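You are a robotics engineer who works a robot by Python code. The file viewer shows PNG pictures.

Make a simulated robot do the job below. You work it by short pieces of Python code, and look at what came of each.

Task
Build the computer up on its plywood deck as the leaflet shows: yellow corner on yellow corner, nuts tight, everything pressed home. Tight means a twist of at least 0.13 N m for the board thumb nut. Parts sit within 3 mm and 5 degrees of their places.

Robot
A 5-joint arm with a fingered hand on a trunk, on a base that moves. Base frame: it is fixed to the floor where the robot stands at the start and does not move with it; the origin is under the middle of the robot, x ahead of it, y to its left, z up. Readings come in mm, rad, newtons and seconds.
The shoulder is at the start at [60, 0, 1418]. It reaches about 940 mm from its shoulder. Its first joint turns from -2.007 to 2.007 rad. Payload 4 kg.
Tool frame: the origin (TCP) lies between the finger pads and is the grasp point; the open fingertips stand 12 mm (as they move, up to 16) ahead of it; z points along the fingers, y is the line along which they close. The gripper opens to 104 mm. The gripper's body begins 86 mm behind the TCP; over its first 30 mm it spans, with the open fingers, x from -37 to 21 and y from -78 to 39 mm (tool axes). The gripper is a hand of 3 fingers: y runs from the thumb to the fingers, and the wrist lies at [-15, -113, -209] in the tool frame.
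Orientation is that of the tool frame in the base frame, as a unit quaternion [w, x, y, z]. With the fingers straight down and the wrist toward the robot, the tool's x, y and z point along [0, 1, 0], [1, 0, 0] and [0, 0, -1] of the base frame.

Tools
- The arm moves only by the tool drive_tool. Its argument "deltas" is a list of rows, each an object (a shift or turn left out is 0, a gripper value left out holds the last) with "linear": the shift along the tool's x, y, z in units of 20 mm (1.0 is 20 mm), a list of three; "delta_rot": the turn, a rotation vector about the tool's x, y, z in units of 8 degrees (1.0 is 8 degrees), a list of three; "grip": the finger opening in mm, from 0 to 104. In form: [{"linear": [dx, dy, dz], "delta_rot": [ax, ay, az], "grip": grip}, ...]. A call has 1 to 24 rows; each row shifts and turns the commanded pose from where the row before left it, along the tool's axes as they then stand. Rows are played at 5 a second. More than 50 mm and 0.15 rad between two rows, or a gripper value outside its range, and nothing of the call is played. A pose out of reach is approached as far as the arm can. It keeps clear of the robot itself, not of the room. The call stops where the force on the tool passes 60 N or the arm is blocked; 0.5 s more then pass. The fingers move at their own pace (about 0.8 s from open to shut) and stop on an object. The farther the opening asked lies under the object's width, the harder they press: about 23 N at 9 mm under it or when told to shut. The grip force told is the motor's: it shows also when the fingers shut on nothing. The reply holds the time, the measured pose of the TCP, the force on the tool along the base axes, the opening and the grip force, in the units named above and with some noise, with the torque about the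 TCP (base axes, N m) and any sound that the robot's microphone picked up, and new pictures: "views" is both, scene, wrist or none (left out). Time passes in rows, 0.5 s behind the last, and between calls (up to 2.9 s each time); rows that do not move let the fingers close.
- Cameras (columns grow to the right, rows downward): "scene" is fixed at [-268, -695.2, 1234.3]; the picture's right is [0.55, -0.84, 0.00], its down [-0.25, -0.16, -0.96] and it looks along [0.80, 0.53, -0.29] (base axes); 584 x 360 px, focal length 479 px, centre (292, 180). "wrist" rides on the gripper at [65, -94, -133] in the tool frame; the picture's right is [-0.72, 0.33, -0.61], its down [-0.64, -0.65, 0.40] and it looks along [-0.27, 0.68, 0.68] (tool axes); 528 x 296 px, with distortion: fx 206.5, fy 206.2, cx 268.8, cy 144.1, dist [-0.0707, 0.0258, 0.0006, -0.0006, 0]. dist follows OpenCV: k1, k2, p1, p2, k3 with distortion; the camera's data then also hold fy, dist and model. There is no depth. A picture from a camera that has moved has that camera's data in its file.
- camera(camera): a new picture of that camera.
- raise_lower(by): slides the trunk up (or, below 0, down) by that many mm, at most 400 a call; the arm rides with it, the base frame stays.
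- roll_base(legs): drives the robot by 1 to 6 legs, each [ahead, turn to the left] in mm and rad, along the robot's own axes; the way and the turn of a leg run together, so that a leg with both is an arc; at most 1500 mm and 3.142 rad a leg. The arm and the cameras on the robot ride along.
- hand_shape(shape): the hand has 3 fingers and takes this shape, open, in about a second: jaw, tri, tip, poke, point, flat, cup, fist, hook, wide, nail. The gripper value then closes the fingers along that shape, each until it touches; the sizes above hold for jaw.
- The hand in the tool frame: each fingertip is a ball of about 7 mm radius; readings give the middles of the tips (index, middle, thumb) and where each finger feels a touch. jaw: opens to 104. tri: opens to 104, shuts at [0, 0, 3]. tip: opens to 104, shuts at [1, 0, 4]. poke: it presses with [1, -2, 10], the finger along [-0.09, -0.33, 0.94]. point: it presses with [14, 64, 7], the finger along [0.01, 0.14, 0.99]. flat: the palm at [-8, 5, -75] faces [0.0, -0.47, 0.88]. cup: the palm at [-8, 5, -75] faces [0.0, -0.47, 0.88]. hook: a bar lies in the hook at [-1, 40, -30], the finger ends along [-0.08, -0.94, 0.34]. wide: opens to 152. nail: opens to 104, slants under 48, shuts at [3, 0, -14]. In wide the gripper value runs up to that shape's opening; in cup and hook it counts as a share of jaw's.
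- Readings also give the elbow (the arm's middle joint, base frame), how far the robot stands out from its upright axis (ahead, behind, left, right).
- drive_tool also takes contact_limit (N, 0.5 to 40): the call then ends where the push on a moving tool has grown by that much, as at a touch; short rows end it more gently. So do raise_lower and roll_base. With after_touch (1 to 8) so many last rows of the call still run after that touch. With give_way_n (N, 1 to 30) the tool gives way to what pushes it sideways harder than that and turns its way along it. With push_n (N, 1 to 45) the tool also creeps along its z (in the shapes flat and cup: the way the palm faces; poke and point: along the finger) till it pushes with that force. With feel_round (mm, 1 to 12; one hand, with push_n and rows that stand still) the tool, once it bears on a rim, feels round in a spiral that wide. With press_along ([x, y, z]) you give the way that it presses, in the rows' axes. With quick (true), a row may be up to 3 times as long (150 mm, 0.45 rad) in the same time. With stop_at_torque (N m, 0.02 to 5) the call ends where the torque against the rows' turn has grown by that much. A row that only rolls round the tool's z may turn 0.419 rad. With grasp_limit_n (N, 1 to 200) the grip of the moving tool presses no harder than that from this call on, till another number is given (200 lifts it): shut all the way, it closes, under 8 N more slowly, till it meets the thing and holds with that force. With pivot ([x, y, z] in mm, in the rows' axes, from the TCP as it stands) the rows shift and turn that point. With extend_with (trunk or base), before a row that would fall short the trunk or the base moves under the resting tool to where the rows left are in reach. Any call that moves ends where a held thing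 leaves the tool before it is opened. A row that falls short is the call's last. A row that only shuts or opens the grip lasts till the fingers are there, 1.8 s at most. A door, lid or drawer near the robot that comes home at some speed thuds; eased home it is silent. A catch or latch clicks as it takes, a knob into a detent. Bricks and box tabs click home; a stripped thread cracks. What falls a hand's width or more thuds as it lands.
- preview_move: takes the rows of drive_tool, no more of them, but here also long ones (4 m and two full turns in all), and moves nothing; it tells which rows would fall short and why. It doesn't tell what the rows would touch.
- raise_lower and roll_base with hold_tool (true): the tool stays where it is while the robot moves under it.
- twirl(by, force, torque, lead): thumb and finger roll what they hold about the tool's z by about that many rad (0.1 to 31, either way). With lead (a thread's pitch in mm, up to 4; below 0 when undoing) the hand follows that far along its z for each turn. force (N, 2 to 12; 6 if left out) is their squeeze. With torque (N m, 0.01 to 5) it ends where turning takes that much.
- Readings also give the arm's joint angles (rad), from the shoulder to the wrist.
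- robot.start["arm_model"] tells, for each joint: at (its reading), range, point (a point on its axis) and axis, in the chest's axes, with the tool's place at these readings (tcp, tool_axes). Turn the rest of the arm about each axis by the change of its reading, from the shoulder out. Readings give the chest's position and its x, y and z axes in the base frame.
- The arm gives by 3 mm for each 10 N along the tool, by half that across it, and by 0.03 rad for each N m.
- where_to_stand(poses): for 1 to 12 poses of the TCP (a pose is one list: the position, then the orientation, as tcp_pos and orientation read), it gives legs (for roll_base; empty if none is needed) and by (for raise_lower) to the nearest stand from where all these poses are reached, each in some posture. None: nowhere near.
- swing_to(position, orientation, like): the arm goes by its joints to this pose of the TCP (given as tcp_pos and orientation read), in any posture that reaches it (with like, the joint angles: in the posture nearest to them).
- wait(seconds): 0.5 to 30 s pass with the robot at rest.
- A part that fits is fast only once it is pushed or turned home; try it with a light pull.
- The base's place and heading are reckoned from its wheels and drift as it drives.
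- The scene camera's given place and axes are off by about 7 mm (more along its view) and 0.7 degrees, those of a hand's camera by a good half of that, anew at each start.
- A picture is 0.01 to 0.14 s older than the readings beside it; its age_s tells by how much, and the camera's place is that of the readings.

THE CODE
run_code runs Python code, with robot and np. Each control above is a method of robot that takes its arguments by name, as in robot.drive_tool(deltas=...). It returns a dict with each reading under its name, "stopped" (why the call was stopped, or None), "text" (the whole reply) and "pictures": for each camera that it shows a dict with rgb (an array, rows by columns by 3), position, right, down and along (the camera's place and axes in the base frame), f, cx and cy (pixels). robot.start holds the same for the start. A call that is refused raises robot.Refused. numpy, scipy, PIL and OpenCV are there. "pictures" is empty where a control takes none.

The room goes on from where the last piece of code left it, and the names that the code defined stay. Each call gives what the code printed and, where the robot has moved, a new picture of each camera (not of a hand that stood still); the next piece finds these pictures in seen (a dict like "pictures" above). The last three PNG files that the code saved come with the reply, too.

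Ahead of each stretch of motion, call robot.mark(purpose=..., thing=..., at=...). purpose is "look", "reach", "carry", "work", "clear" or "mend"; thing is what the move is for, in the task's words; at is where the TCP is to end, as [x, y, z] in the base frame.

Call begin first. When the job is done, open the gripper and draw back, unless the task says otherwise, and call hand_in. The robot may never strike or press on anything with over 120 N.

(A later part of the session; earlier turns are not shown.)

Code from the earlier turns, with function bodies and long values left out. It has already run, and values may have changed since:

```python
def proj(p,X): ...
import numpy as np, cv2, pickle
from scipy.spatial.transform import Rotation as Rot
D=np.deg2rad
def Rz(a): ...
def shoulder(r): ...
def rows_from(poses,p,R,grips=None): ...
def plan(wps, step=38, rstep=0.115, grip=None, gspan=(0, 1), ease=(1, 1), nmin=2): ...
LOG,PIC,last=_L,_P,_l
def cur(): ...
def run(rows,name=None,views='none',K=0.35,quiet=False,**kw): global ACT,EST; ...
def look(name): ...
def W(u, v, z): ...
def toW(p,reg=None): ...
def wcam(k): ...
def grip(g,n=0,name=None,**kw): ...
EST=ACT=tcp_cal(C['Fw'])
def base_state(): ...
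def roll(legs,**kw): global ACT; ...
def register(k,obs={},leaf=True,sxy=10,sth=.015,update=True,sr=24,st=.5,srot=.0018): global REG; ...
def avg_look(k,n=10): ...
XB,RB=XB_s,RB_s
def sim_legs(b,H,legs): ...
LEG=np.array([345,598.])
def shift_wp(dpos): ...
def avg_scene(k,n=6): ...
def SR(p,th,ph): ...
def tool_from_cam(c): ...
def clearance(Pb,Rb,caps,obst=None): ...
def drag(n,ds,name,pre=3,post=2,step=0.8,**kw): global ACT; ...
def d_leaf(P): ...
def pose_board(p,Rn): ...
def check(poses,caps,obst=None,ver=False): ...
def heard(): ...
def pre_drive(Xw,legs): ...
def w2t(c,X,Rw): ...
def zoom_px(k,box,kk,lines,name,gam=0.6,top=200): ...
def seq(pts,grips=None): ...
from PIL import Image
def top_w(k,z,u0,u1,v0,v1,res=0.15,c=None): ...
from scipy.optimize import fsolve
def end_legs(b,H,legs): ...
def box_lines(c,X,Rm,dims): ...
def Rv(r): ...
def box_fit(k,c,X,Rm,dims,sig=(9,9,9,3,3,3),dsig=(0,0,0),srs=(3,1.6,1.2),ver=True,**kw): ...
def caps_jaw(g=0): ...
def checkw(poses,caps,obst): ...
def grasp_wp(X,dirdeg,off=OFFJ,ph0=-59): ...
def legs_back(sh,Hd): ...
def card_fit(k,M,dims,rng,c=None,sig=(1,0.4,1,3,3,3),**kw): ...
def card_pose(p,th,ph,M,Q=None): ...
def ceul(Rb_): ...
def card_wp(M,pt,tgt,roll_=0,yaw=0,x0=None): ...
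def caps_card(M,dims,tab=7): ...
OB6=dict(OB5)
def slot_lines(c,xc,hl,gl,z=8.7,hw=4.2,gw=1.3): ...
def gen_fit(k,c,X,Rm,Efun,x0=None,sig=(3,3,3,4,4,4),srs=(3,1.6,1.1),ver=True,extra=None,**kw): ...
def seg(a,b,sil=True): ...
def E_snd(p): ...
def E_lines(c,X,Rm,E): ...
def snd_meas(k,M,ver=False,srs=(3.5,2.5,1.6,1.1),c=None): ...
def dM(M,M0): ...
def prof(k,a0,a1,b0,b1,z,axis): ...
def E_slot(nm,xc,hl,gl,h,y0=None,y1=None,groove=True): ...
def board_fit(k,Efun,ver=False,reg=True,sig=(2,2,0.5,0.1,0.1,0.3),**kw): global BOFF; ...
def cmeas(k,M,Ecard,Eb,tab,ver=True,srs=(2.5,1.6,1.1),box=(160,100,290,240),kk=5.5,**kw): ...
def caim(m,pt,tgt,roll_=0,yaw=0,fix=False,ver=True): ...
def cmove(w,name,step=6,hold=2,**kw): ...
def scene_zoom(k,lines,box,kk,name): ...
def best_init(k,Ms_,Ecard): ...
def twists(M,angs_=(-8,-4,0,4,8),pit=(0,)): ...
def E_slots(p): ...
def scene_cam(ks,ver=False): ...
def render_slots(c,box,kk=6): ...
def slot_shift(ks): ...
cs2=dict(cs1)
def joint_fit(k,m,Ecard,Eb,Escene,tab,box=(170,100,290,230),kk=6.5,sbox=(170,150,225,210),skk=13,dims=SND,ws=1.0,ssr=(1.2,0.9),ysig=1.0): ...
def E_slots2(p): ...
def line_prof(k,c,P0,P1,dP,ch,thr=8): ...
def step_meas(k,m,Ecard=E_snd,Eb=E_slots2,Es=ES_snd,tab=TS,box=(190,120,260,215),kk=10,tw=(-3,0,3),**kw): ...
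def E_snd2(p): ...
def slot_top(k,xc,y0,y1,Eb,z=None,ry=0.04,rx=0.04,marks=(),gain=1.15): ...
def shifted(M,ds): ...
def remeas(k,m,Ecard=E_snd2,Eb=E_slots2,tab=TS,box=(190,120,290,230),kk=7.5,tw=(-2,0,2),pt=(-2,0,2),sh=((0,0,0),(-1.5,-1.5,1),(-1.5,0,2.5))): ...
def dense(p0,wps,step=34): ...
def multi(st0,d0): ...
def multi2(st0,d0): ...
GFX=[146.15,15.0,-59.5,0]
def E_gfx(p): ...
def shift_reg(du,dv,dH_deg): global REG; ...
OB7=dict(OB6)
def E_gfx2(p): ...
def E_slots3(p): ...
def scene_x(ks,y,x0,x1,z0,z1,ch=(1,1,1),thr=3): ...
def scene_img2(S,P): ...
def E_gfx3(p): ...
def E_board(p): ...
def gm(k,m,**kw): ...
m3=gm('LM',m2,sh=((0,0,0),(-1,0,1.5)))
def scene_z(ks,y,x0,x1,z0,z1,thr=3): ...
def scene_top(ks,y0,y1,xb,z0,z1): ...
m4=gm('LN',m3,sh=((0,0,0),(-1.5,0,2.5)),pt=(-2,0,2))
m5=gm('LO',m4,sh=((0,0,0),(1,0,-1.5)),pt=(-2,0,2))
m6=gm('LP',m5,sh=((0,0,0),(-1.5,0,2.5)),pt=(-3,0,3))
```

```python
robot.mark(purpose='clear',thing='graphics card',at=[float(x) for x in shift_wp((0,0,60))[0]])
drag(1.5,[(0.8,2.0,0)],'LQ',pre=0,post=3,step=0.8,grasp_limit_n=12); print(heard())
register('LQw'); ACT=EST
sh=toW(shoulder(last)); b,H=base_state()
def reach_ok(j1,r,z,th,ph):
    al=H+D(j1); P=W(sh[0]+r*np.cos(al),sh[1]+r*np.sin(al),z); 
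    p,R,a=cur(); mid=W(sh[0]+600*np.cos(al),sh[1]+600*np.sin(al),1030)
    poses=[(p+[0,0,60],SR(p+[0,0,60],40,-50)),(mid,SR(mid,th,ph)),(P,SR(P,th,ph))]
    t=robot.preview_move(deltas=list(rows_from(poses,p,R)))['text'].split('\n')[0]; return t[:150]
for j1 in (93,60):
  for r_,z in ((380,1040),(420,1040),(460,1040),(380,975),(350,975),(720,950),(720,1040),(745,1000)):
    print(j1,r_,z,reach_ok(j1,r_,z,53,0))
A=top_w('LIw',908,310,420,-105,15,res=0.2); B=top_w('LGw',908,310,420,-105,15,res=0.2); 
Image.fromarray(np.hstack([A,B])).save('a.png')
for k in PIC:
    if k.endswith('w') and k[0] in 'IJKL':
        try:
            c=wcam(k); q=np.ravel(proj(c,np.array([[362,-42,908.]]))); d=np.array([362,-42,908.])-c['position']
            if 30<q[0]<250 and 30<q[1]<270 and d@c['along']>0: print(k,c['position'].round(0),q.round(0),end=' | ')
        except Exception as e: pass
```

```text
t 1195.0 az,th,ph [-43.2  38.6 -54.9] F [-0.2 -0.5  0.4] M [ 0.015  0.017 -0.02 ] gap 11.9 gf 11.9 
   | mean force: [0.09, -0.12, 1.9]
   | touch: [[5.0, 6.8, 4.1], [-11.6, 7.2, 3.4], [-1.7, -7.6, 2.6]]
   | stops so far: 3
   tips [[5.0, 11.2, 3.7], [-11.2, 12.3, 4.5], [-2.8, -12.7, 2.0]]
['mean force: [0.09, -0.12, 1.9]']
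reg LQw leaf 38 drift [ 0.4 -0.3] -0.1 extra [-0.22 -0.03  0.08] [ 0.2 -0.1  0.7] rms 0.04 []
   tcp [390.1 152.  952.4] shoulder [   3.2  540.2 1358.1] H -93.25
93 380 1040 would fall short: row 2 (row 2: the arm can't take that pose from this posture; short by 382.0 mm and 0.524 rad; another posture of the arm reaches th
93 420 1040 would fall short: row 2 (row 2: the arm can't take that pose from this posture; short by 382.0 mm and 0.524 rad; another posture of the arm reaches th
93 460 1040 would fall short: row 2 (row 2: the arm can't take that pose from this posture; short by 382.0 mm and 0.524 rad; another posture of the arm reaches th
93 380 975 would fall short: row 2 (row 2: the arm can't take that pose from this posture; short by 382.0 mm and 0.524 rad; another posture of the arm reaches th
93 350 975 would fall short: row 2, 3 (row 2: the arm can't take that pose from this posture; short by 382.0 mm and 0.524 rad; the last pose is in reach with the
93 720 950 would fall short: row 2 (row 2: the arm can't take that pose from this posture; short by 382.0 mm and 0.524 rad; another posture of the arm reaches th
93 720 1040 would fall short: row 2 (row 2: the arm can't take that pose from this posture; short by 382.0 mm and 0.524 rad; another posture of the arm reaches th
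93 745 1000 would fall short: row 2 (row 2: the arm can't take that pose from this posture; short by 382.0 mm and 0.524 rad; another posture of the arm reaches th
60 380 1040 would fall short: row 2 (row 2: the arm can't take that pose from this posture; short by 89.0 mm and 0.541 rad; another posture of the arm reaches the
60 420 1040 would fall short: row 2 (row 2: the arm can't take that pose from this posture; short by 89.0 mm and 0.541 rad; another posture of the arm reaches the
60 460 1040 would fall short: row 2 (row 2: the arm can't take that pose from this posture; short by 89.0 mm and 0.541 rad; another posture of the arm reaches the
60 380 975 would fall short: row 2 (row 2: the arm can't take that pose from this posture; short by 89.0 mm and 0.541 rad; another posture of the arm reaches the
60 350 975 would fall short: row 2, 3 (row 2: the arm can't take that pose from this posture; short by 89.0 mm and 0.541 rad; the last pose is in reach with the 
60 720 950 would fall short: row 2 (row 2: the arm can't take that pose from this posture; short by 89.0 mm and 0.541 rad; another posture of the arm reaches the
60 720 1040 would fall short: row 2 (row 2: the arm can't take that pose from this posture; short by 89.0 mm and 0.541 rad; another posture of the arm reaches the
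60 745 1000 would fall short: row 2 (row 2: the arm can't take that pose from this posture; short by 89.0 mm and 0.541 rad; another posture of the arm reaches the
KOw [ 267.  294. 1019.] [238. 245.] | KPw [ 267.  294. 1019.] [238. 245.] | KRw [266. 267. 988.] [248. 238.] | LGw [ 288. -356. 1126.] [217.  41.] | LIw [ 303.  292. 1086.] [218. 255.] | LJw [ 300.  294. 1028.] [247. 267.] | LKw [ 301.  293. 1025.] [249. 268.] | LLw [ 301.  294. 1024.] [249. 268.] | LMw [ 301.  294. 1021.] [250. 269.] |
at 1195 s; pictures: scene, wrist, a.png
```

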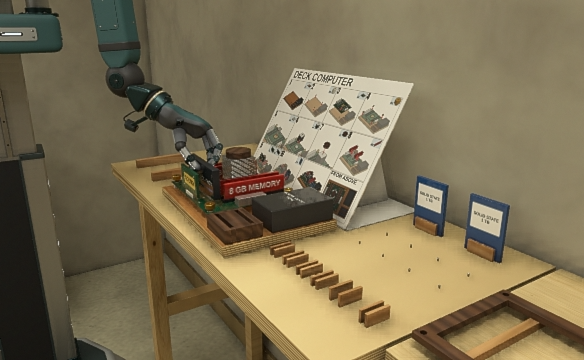

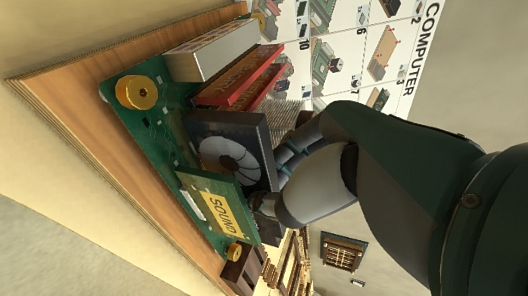

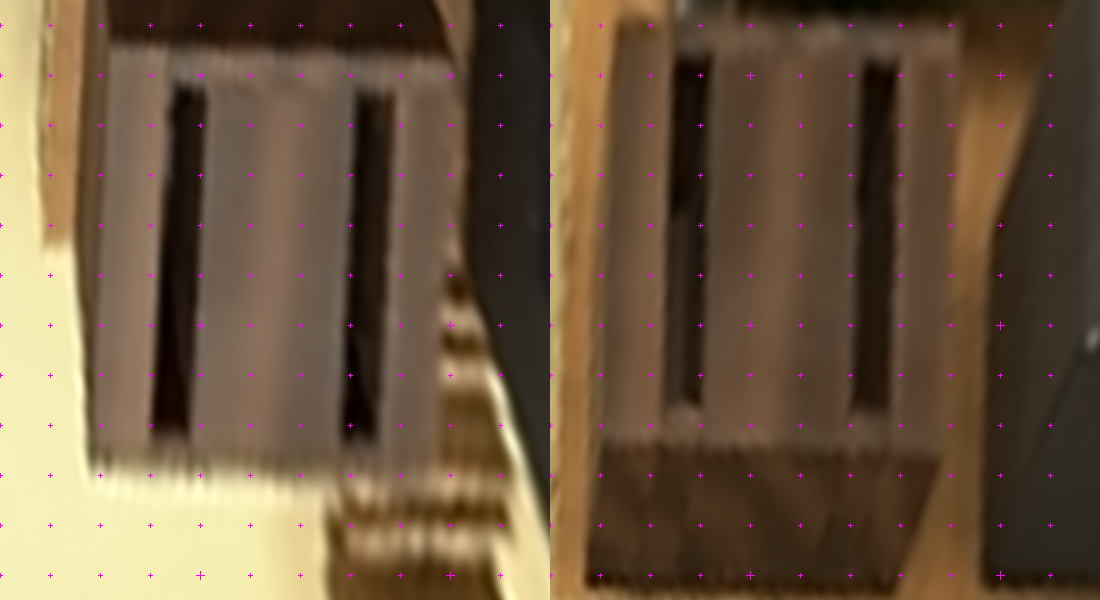

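```python
def reach_ok(j1,r,z,th,ph):
    al=H+D(j1); p,R,a=cur(); a0=np.rad2deg(a); al0=np.arctan2(*(toW(p)-sh)[[1,0]])
    def pol(al,r,z): return W(sh[0]+r*np.cos(al),sh[1]+r*np.sin(al),z)
    pts=[(pol(al0+(al-al0)*s,560,1000),a0[1]+(th-a0[1])*s,a0[2]+(ph-a0[2])*s) for s in np.linspace(0,1,16)]
    pts+=[(pol(al,560+(r-560)*s,1000+(z-1000)*s),th,ph) for s in np.linspace(0,1,8)[1:]]
    rows,_=seq(pts); t=robot.preview_move(deltas=rows)['text'].split('\n')[0]; return t[:170]
for j1 in (93,60):
  for r_,z in ((350,1040),(380,1040),(420,1040),(460,1040),(380,975),(350,975),(720,950),(720,1040),(745,1000)):
    print(j1,r_,z,reach_ok(j1,r_,z,53,0))
```

```text
93 350 1040 would fall short: row 23 (row 23: joint 3 at its end (1 is at the shoulder); short by 11.0 mm and 0.0 rad; the last pose is in reach with the trunk moved by -250.0 mm; wi
93 380 1040 every row is in reach
93 420 1040 every row is in reach
93 460 1040 every row is in reach
93 380 975 every row is in reach
93 350 975 would fall short: row 23 (row 23: the arm would meet the robot's body; short by 9.0 mm and 0.0 rad; the last pose is in reach with the trunk moved by 50.0 mm; with extend
93 720 950 every row is in reach
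93 720 1040 every row is in reach
93 745 1000 every row is in reach
60 350 1040 would fall short: row 23 (row 23: the arm would meet the robot's body; short by 27.0 mm and 0.0 rad; the last pose is in reach with the trunk moved by -250.0 mm; with ext
60 380 1040 every row is in reach
60 420 1040 every row is in reach
60 460 1040 every row is in reach
60 380 975 every row is in reach
60 350 975 would fall short: row 23 (row 23: the arm would meet the robot's body; short by 27.0 mm and 0.0 rad; the last pose is in reach with the trunk moved by 100.0 mm; with exte
60 720 950 every row is in reach
60 720 1040 every row is in reach
60 745 1000 every row is in reach
at 1195 s; pictures: scene, wrist
```

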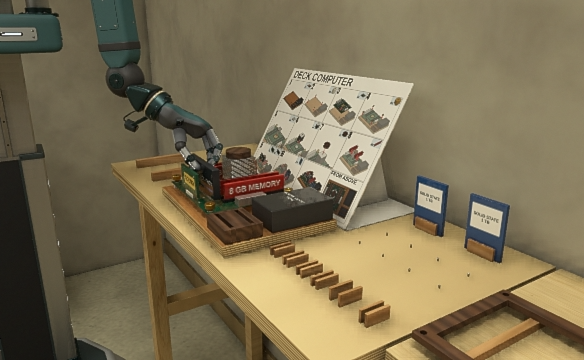

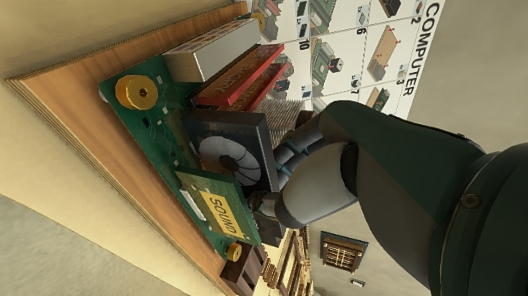

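```python
SSD=[70,7,-100,0]; R90=Rz(D(-90))
for k,off in (('KBw',(0,0)),('KIw',(-3,3)),('KLw',(-3,3))):
    pass
XD1=np.array([693,-189,959.3]); XD2=np.array([693,-309,959.3])
S=PIC['LPs']['f32']
scene_zoom('LPs',box_lines(cs2,XD1,R90,SSD)+box_lines(cs2,XD2,R90,SSD),(400,165,520,270),6,'b.png')
def legs_S(sh,Hd):
    b,H=base_state(); T_=D(Hd)-H
    def mk(x): return [[x[0]/2,x[1]],[x[0]/2,T_-x[1]]]
    def f(x):
        e,H1=end_legs(b,H,mk(x)); return e+60*np.array([np.cos(H1),np.sin(H1)])-np.array(sh)
    return mk(fsolve(f,[700,0.0]))
legs=legs_S((-42,-189-15-17),-90.5); print(np.round(legs,3))
P,_=sim_legs(*base_state(),legs); print(np.linalg.norm(P-LEG,axis=1).min())
X0,b1,H1=pre_drive(np.array([555,-189,1025.]),legs); print(X0,b1,H1)
p,R,a=cur(); th0,ph0=np.rad2deg(a[1:])
first=[(shift_wp(d)[0],th0,ph0) for d in [(0,0,0),(0.5,0,1),(1,1,5),(1,3,13),(2,6,25)]]
rest=[(shift_wp((8,30,52))[0],th0+1,ph0+3),(W(480,310,1022),46,-34),(W(555,450,1025),51,-11),(W(*X0),53,0)]
pts=first+dense(first[-1],rest,38)
gr=[18,19,20,23,26]+[30]*(len(pts)-5)
rows,poses=seq(pts,gr); print(len(rows),max(np.linalg.norm(r_['linear'])*20 for r_ in rows),max(np.linalg.norm(r_['delta_rot'])*8 for r_ in rows))
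for i in range(6): print(i,clearance(*pose_board(*poses[i]),caps_jaw(gr[i]),{k:OB7[k] for k in ('snd','fan','sink')}))
check(poses,caps_jaw(30),OB6); print(robot.preview_move(deltas=rows)['text'])
```

```text
[[381.433  -0.037]
 [381.433   0.085]]
338.1810482404436
[ 601.272  543.56  1025.   ] [ -41.476 -161.002] -90.49999999999903
23 28.685481822894992 2.776022792727876
0 {'snd': (-1.3, 7), 'fan': (13.9, 5), 'sink': (11.7, 2)}
1 {'snd': (-0.5, 7), 'fan': (13.2, 5), 'sink': (11.2, 2)}
2 {'snd': (2.9, 7), 'fan': (14.0, 5), 'sink': (12.5, 2)}
3 {'snd': (7.5, 6), 'fan': (17.1, 4), 'sink': (16.6, 1)}
4 {'snd': (17.9, 6), 'fan': (20.3, 4), 'sink': (20.8, 1)}
5 {'snd': (33.0, 6), 'fan': (25.9, 0), 'sink': (27.2, 0)}
clearance {'sink': (7.2, 2, 0), 'fan': (9.2, 5, 1), 'port': (71.4, 2, 0), 'leaf': (115.4, 3, 14), 'stick1': (32.8, 1, 0), 'stick2': (49.5, 2, 0), 'pwr': (91.8, 3, 0), 'psu': (129.9, 3, 0), 'stick3': (62.7, 3, 0), 'stick4': (41.5, 3, 0), 'board': (43.1, 0, 0), 'nutFL': (80.9, 8, 0)}
every row is in reach
fingertips at the last pose, as now bent (base frame): [[784.0, 287.0, 1022.0], [779.0, 272.0, 1022.0], [759.0, 290.0, 1024.0]]
at 1195 s; pictures: scene, wrist, b.png
```

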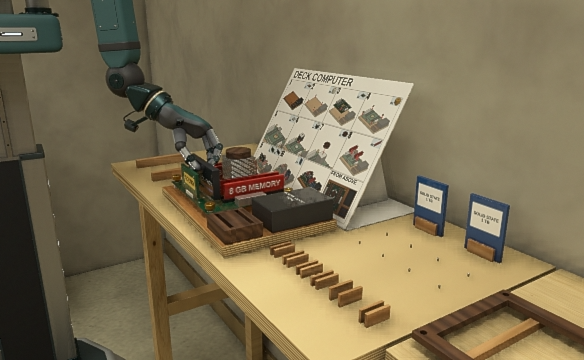

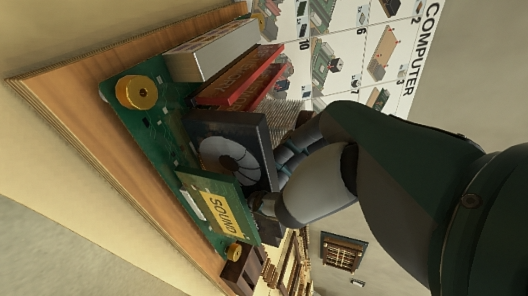

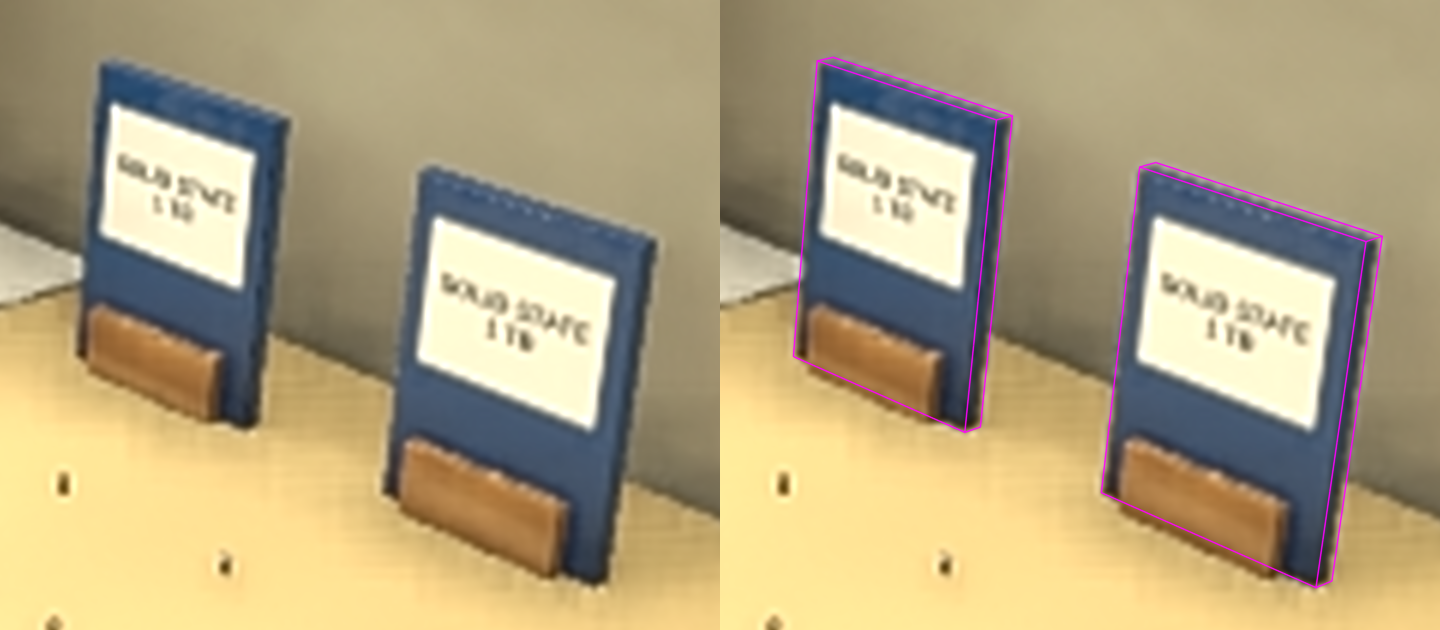

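```python
first=[(shift_wp(d)[0],th0,ph0) for d in [(0,0,0.3),(0.5,0,2),(1,1,6),(1,3,14),(2,6,26)]]
pts=first+dense(first[-1],rest,46)
gr=[17,17.5,20,23,26]+[30]*(len(pts)-5)
rows,poses=seq(pts,gr); print(len(rows),max(np.linalg.norm(r_['linear'])*20 for r_ in rows))
run(rows,'LR'); print(last['stopped'],heard()); avg_scene('LRs',8)
robot.mark(purpose='reach',thing='solid state drive',at=[float(x) for x in W(*(XD1+[0,0,-10]))])
if last['stopped'] is None:
    roll(legs); print(last['stopped'])
    look('LS'); avg_look('LSw',10)
    try: register('LSw'); ACT=EST
    except Exception as e: print('reg',e)
    c=wcam('LSw')
    zoom_px('LSw',(150,60,330,296),4,box_lines(c,XD1,R90,SSD)+box_lines(c,XD2,R90,SSD),'a.png',gam=0.9,top=255)
scene_zoom('LRs',[],(160,135,260,215),7,'b.png')
```

```text
20 34.80418765192457
t 1199.9 az,th,ph [-1.2 53.   0.1] F [-0.1  0.3 -0.9] M [-0.024 -0.021  0.   ] gap 30.6 gf 0.1 
   | stops so far: 3
   rows 20 est [ 602.2  543.3 1025.3] meas-cmd [ 2.6 -0.7  0.9] [ 0.09 -0.04 -0.18] tips [[5.9, 22.3, 3.8], [-10.9, 22.2, 3.5], [0.2, -21.6, 2.6]]
None []
t 1204.3 az,th,ph [ 1.8 52.8  0.2] F [ 0.3 -1.4  0.3] M [ 0.012 -0.028  0.   ] gap 30.6 gf 0.1 
   | stops so far: 3
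   base [ -40.5 -159. ] H -90.23 shoulder [ -40.9 -219.  1357.3] tcp [ 558.1 -184.2 1025.5] [286.0, 286.0, 658.0, 326.0]
None
reg LSw leaf 26 drift [-0.2  3.4] 0.07 extra [ 0.14 -0.08 -0.14] [-0.2  0.4 -0.4] rms 0.09 []
   tcp [ 558.1 -188.3 1025.5] shoulder [ -40.9 -222.4 1357.3] H -90.3
at 1204 s; pictures: scene, wrist, a.png, b.png
```

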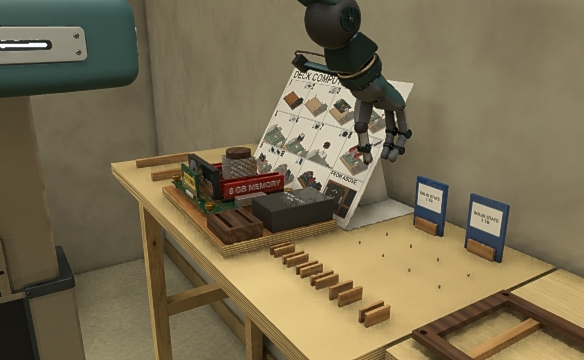

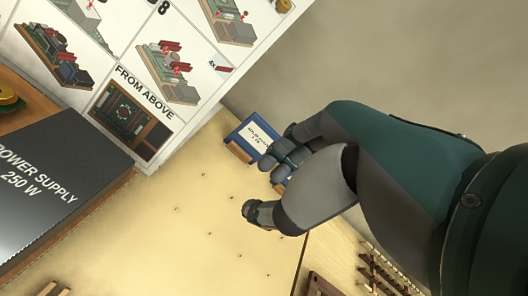

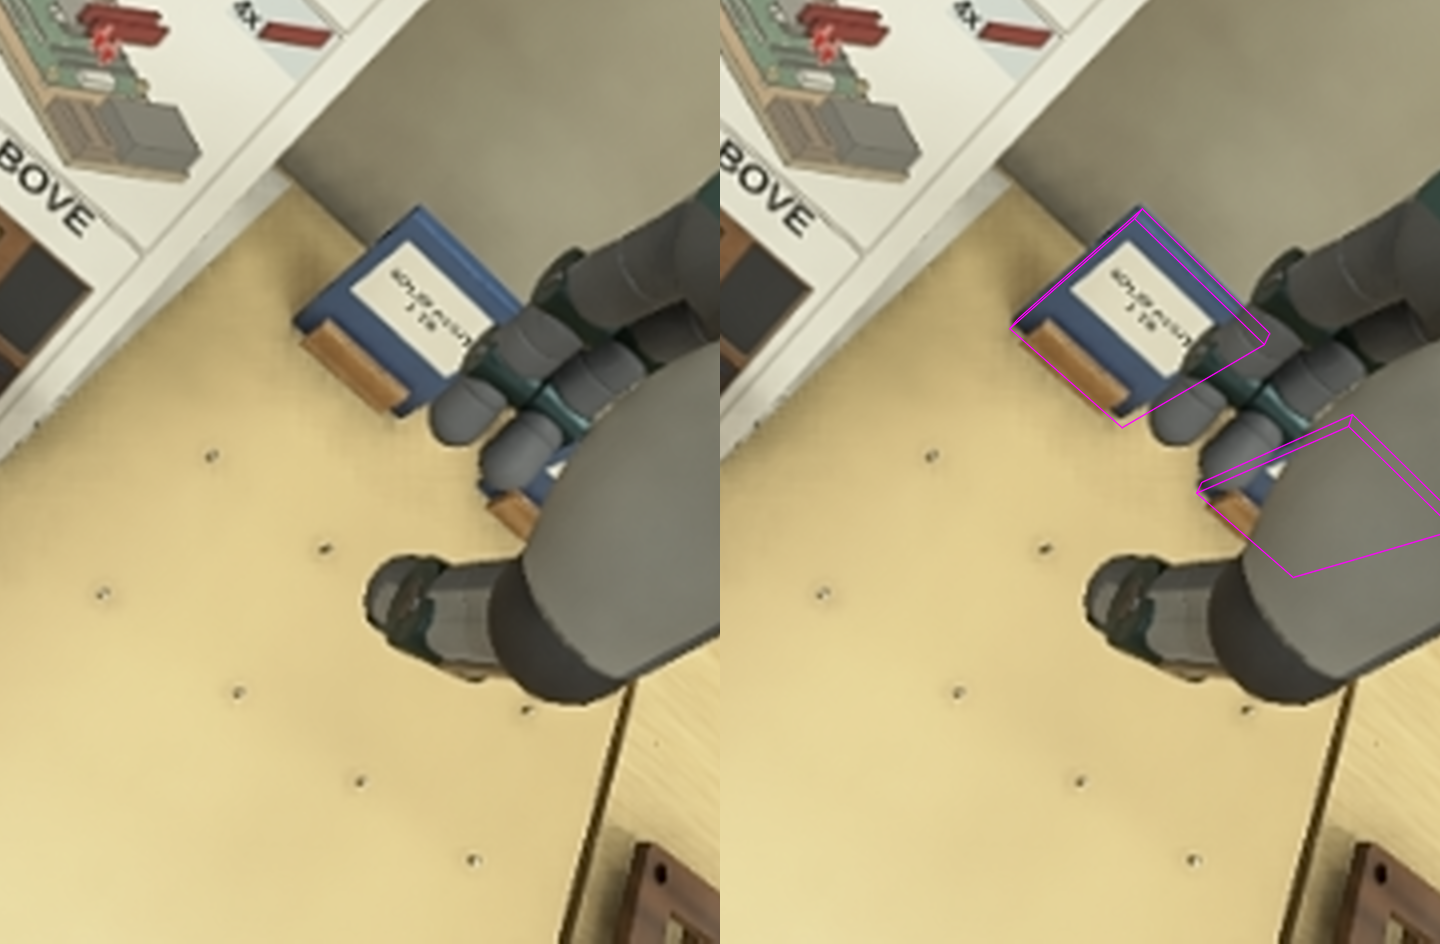

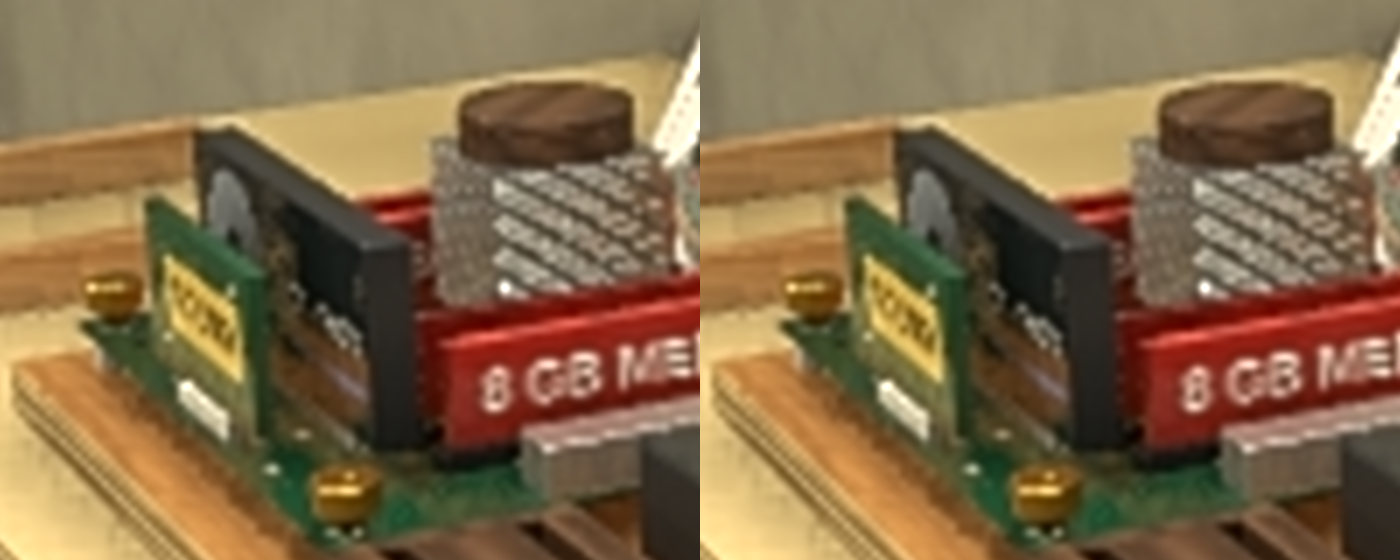

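```python
c=wcam('LSw')
d1=box_fit('LSw',c,XD1+[0,3,-1],R90,[68.6,6.9,-98,0],sig=(6,6,1,0.7,0.3,1.5),dsig=(1,0.3,0.01),rng={'y-z-':[(0,0.1),(0.9,1)],'y-z+':[(0,0.75)],'y+z+':[(0,0.75)],'x+y-':[(0,0.2)]},skip=('x+z+',),srs=(2.5,1.5,1.1),step=2)
print(d1[0].round(1),Rot.from_matrix(R90.T@d1[1]).as_rotvec(degrees=True).round(2),np.round(d1[2],1))
XDg=d1[0]+[0,0,-13]
wg=grasp_wp(XDg,0,ph0=0); print(toW(wg[0]),wg[1:])
wh=(wg[0]+[0,0,36],wg[1],wg[2])
rows,poses=plan([(wh[0]+W(-45,0,0)-W(0,0,0)+[0,0,18],wh[1],wh[2]),wh],step=26,grip=24)
OBW={'wall':lambda P:765-P[:,0],'leaf':lambda P:d_leaf((P-XB)@RB)}
checkw(poses,caps_jaw(30),OBW); t=robot.preview_move(deltas=rows)['text']; print(t)
if t.startswith('every'):
    run(rows,'LT'); avg_look('LTw',10); c=wcam('LTw')
    zoom_px('LTw',(150,130,310,296),4.7,box_lines(c,*d1),'a.png',gam=0.9,top=255)
```

```text
fit [-0.24  1.59  0.23  0.29 -0.28 -0.72  0.27  0.56  0.  ] n 72 mad 0.13 {'x+y-': (-0.02, 3), 'x-y+': (-0.24, 18), 'x-y-': (0.25, 18), 'y+z+': (0.04, 15), 'y-z+': (-0.07, 16), 'y-z-': (-0.0, 2)}
[ 694.6 -185.8  958.5] [ 0.29 -0.28 -0.72] [ 68.9   7.5 -98.    0. ]
[ 695.088 -185.825  948.534] (np.float64(52.98465860585023), np.float64(1.9640994669314344))
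clearance {'wall': (23.4, 2, 6), 'leaf': (-72.9, 4, 6)}
every row is in reach
fingertips at the last pose, as now bent (base frame): [[615.0, -424.0, 981.0], [609.0, -440.0, 981.0], [572.0, -414.0, 983.0]]
t 1206.2 az,th,ph [ 1.6 53.1  2. ] F [ 0.5 -0.5 -1.1] M [ 0.025 -0.033  0.   ] gap 21.8 gf 0.1 
   | stops so far: 3
   rows 7 est [ 694.7 -186.1  984.7] meas-cmd [-1.2 -1.   0.4] [-0.01  0.06  0.03] tips [[6.3, 16.9, 3.8], [-10.6, 18.3, 4.0], [-0.4, -15.7, 1.8]]
at 1206 s; pictures: scene, wrist, a.png
```

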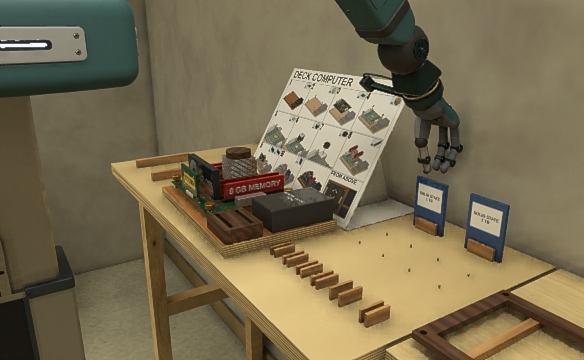

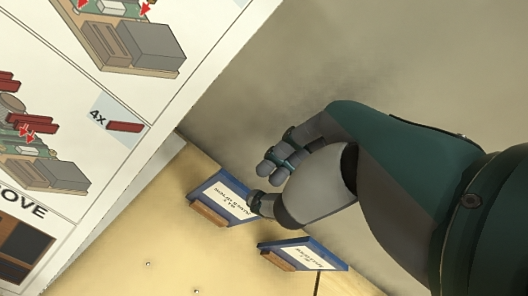

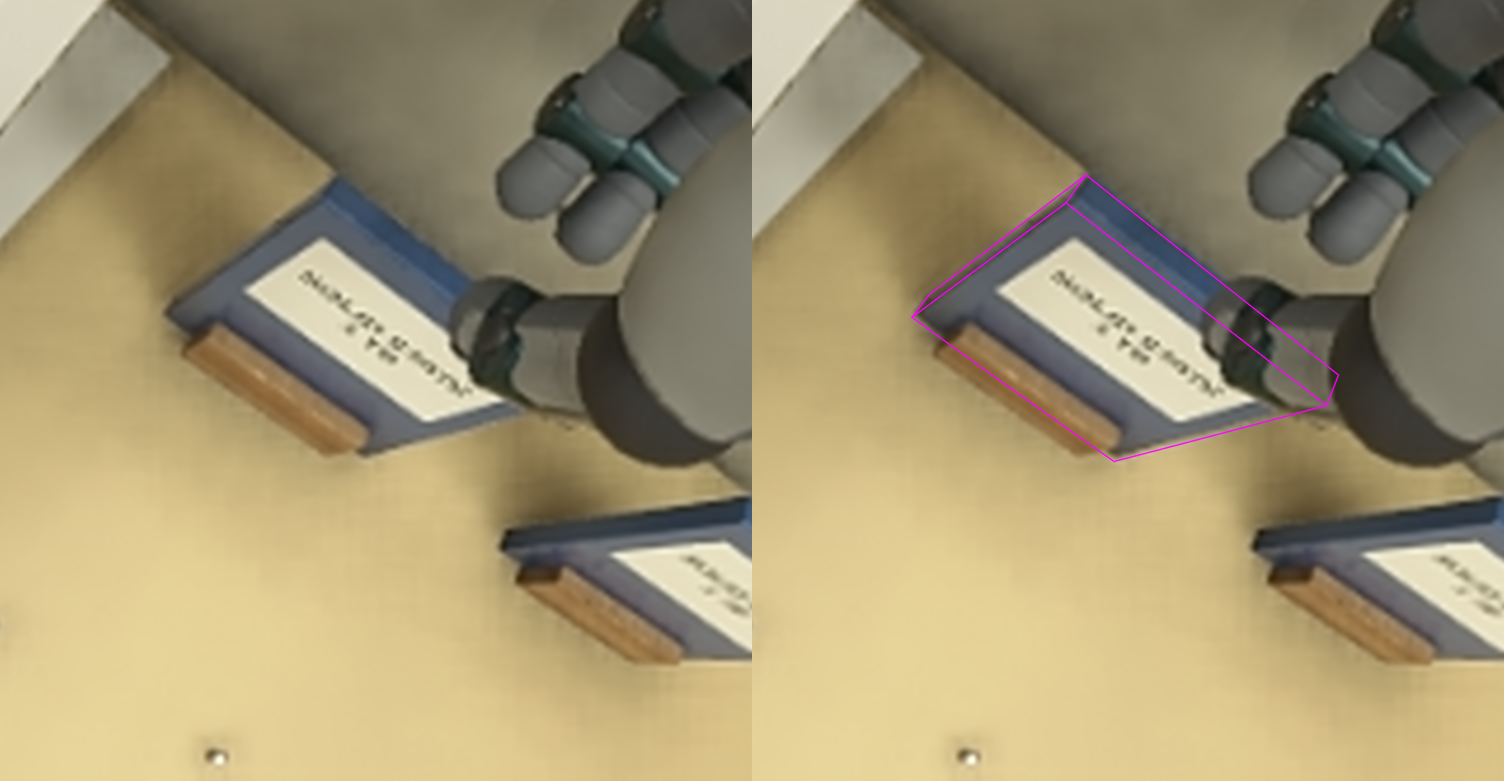

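```python
RD={'y-z-':[(0,0.1),(0.92,1)],'y-z+':[(0,0.45)],'y+z+':[(0,0.4)],'x+y-':[(0,0.6)]}
d2=box_fit('LTw',c,d1[0],d1[1],[68.8,7.0,-98.2,0],sig=(4,4,0.7,0.7,0.3,1.5),dsig=(1,0.3,0.01),rng=RD,skip=('x+z+',),srs=(2,1.3,1.1),step=2)
print(d2[0].round(1),Rot.from_matrix(R90.T@d2[1]).as_rotvec(degrees=True).round(2),np.round(d2[2],1))
wg=grasp_wp(d2[0]+[0,0.8,-13],0,ph0=0)
rows,poses=plan([wg],step=12,grip=15,gspan=(0.3,1)); rows=list(rows)+[dict(linear=[0,0,0])]
run(rows,None)
r=grip(0,2,'LU',grasp_limit_n=12); print(last['fingertips'],last['touch'],last['finger_gap'],last['grip_force'])
avg_look('LUw',8); c=wcam('LUw')
zoom_px('LUw',(170,130,330,296),4.7,box_lines(c,*d2),'a.png',gam=0.9,top=255);
```

```text
fit [ 0.34  0.85 -0.08  0.08  0.04  0.31 -1.1   0.48 -0.  ] n 78 mad 0.11 {'x+y-': (0.02, 13), 'x-y+': (0.1, 19), 'x-y-': (-0.03, 18), 'x-z+': (-0.65, 1), 'y+z+': (0.03, 12), 'y-z+': (0.01, 12), 'y-z-': (0.05, 3)}
[ 695.4 -186.1  958.5] [ 0.37 -0.24 -0.41] [ 67.7   7.5 -98.2   0. ]
t 1207.8 az,th,ph [ 1.7 53.   2. ] F [-0.7  0.   0.1] M [ 0.008 -0.018 -0.04 ] gap 16.8 gf 0.0 
   | stops so far: 3
   rows 6 est [ 696.1 -185.4  948.7] meas-cmd [ 0.4 -0.1  0.7] [ 0.02 -0.05  0.08] tips [[6.1, 14.3, 4.1], [-11.5, 15.1, 3.7], [0.4, -13.9, 1.5]]
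t 1209.3 az,th,ph [ 1.7 52.9  2. ] F [-0.2 -0.1 -0.6] M [-0.028 -0.012  0.04 ] gap 4.4 gf 12.1 
   | mean force: [0.36, -0.06, 0.06]
   | touch: [[6.8, 2.1, 3.8], [-11.0, 2.0, 3.5], [0.3, -5.0, 1.8]]
   | stops so far: 3
   rows 3 est [ 696.2 -185.6  948.9] meas-cmd [ 0.4 -0.5  0.6] [-0.   -0.09  0.07] tips [[7.3, 7.0, 4.1], [-11.9, 6.8, 3.8], [-0.3, -9.9, 1.9]]
[[7.3, 7.0, 4.1], [-11.9, 6.8, 3.8], [-0.3, -9.9, 1.9]] [[6.8, 2.1, 3.8], [-11.0, 2.0, 3.5], [0.3, -5.0, 1.8]] 4.4 12.1
at 1209 s; pictures: scene, wrist, a.png
```

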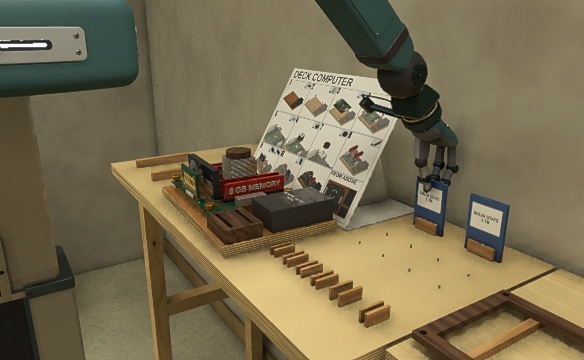

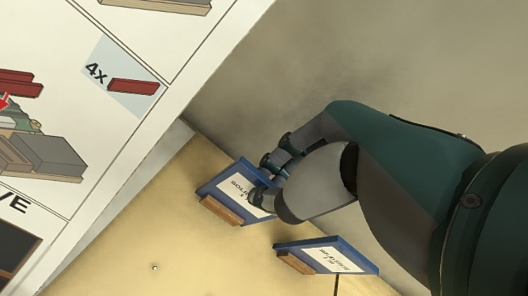

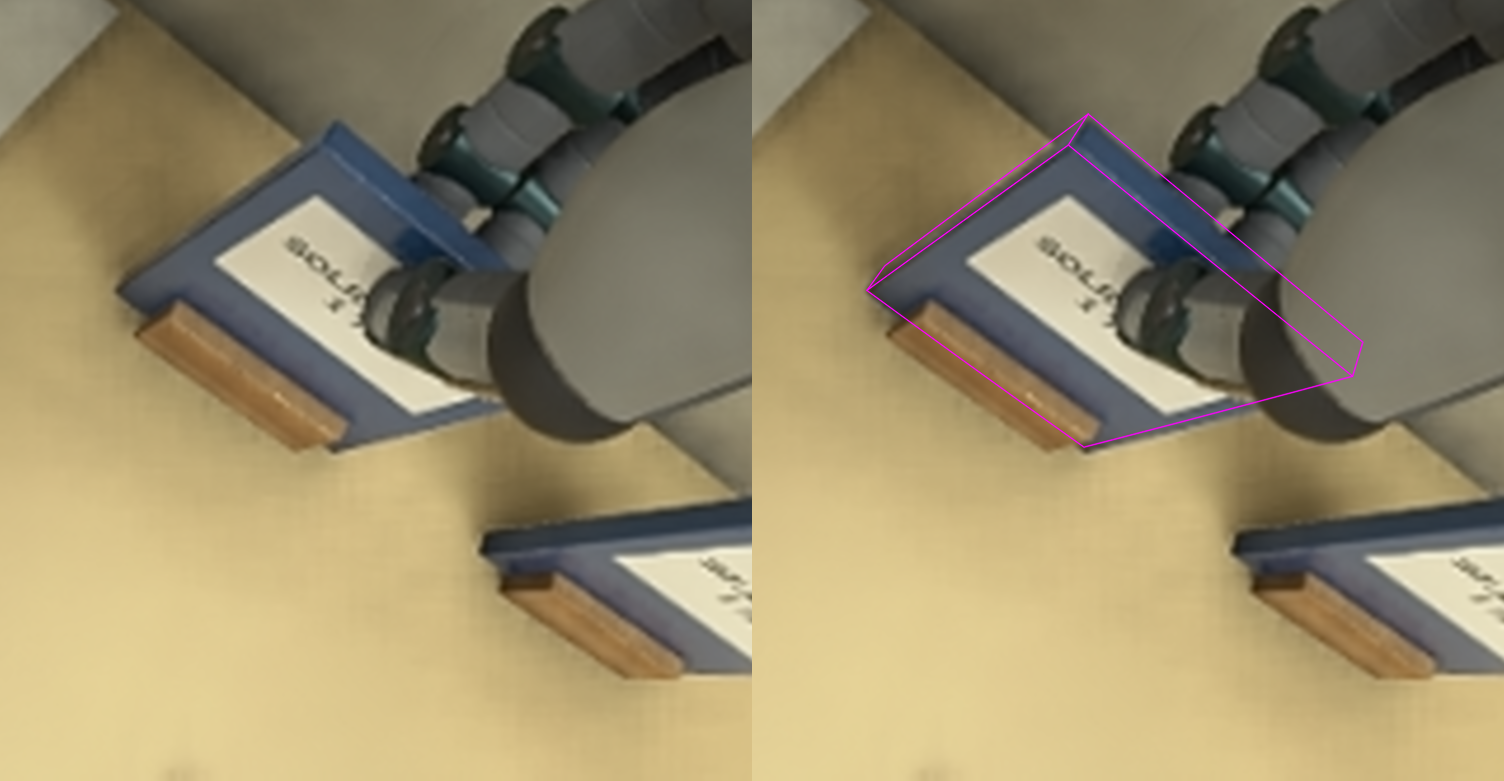

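```python
robot.mark(purpose='carry',thing='solid state drive',at=[float(x) for x in W(383,-40,985)])
p,R,a=cur(); th0,ph0=np.rad2deg(a[1:])
first=[(p+np.array([0,0,z]),th0,ph0) for z in (2,6,13,23,35)]
rest=[(W(670,-188,1005),th0,ph0),(W(600,-195,1018),th0,ph0),(W(385,-214,1016),th0,ph0)]
pts=first+dense(first[-1],rest,32)
rows,poses=seq(pts,[0]*len(pts)); t=robot.preview_move(deltas=rows)['text']; print(len(rows),t)
if t.startswith('every'):
    run(rows,'LV'); print(last['fingertips'],last['touch'],last['finger_gap'],heard())
    avg_look('LVw',10); avg_scene('LVs',8); c=wcam('LVw')
    Md=w2t(wcam('LUw'),d2[0],d2[1]); Pw,Rw=tool_from_cam(c)
    zoom_px('LVw',(170,130,330,296),4.7,box_lines(c,Pw+Rw@Md[0],Rw@Md[1],d2[2]),'a.png',gam=0.9,top=255)
    q=np.ravel(proj(cs2,(Pw+Rw@Md[0])[None])).astype(int)
    scene_zoom('LVs',box_lines(cs2,Pw+Rw@Md[0],Rw@Md[1],d2[2]),(q[0]-45,q[1]-25,q[0]+45,q[1]+85),8,'b.png')
```

```text
17 every row is in reach
fingertips at the last pose, as now bent (base frame): [[303.0, -332.0, 1013.0], [296.0, -348.0, 1012.0], [285.0, -331.0, 1015.0]]
t 1213.2 az,th,ph [-0.9 53.2  1.8] F [ 0.   0.  -0.7] M [ 0.013 -0.005  0.02 ] gap 4.4 gf 12.1 
   | touch: [[7.0, 2.0, 4.0], [-11.1, 2.6, 2.5], [0.6, -4.7, 1.6]]
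   | stops so far: 3
   rows 17 est [ 384.9 -214.3 1016.2] meas-cmd [-0.2 -1.   0.5] [-0.12  0.2   0.12] tips [[7.3, 7.0, 4.1], [-10.8, 7.6, 3.2], [-0.3, -9.9, 1.9]]
[[7.3, 7.0, 4.1], [-10.8, 7.6, 3.2], [-0.3, -9.9, 1.9]] [[7.0, 2.0, 4.0], [-11.1, 2.6, 2.5], [0.6, -4.7, 1.6]] 4.4 []
at 1213 s; pictures: scene, wrist, a.png, b.png
```

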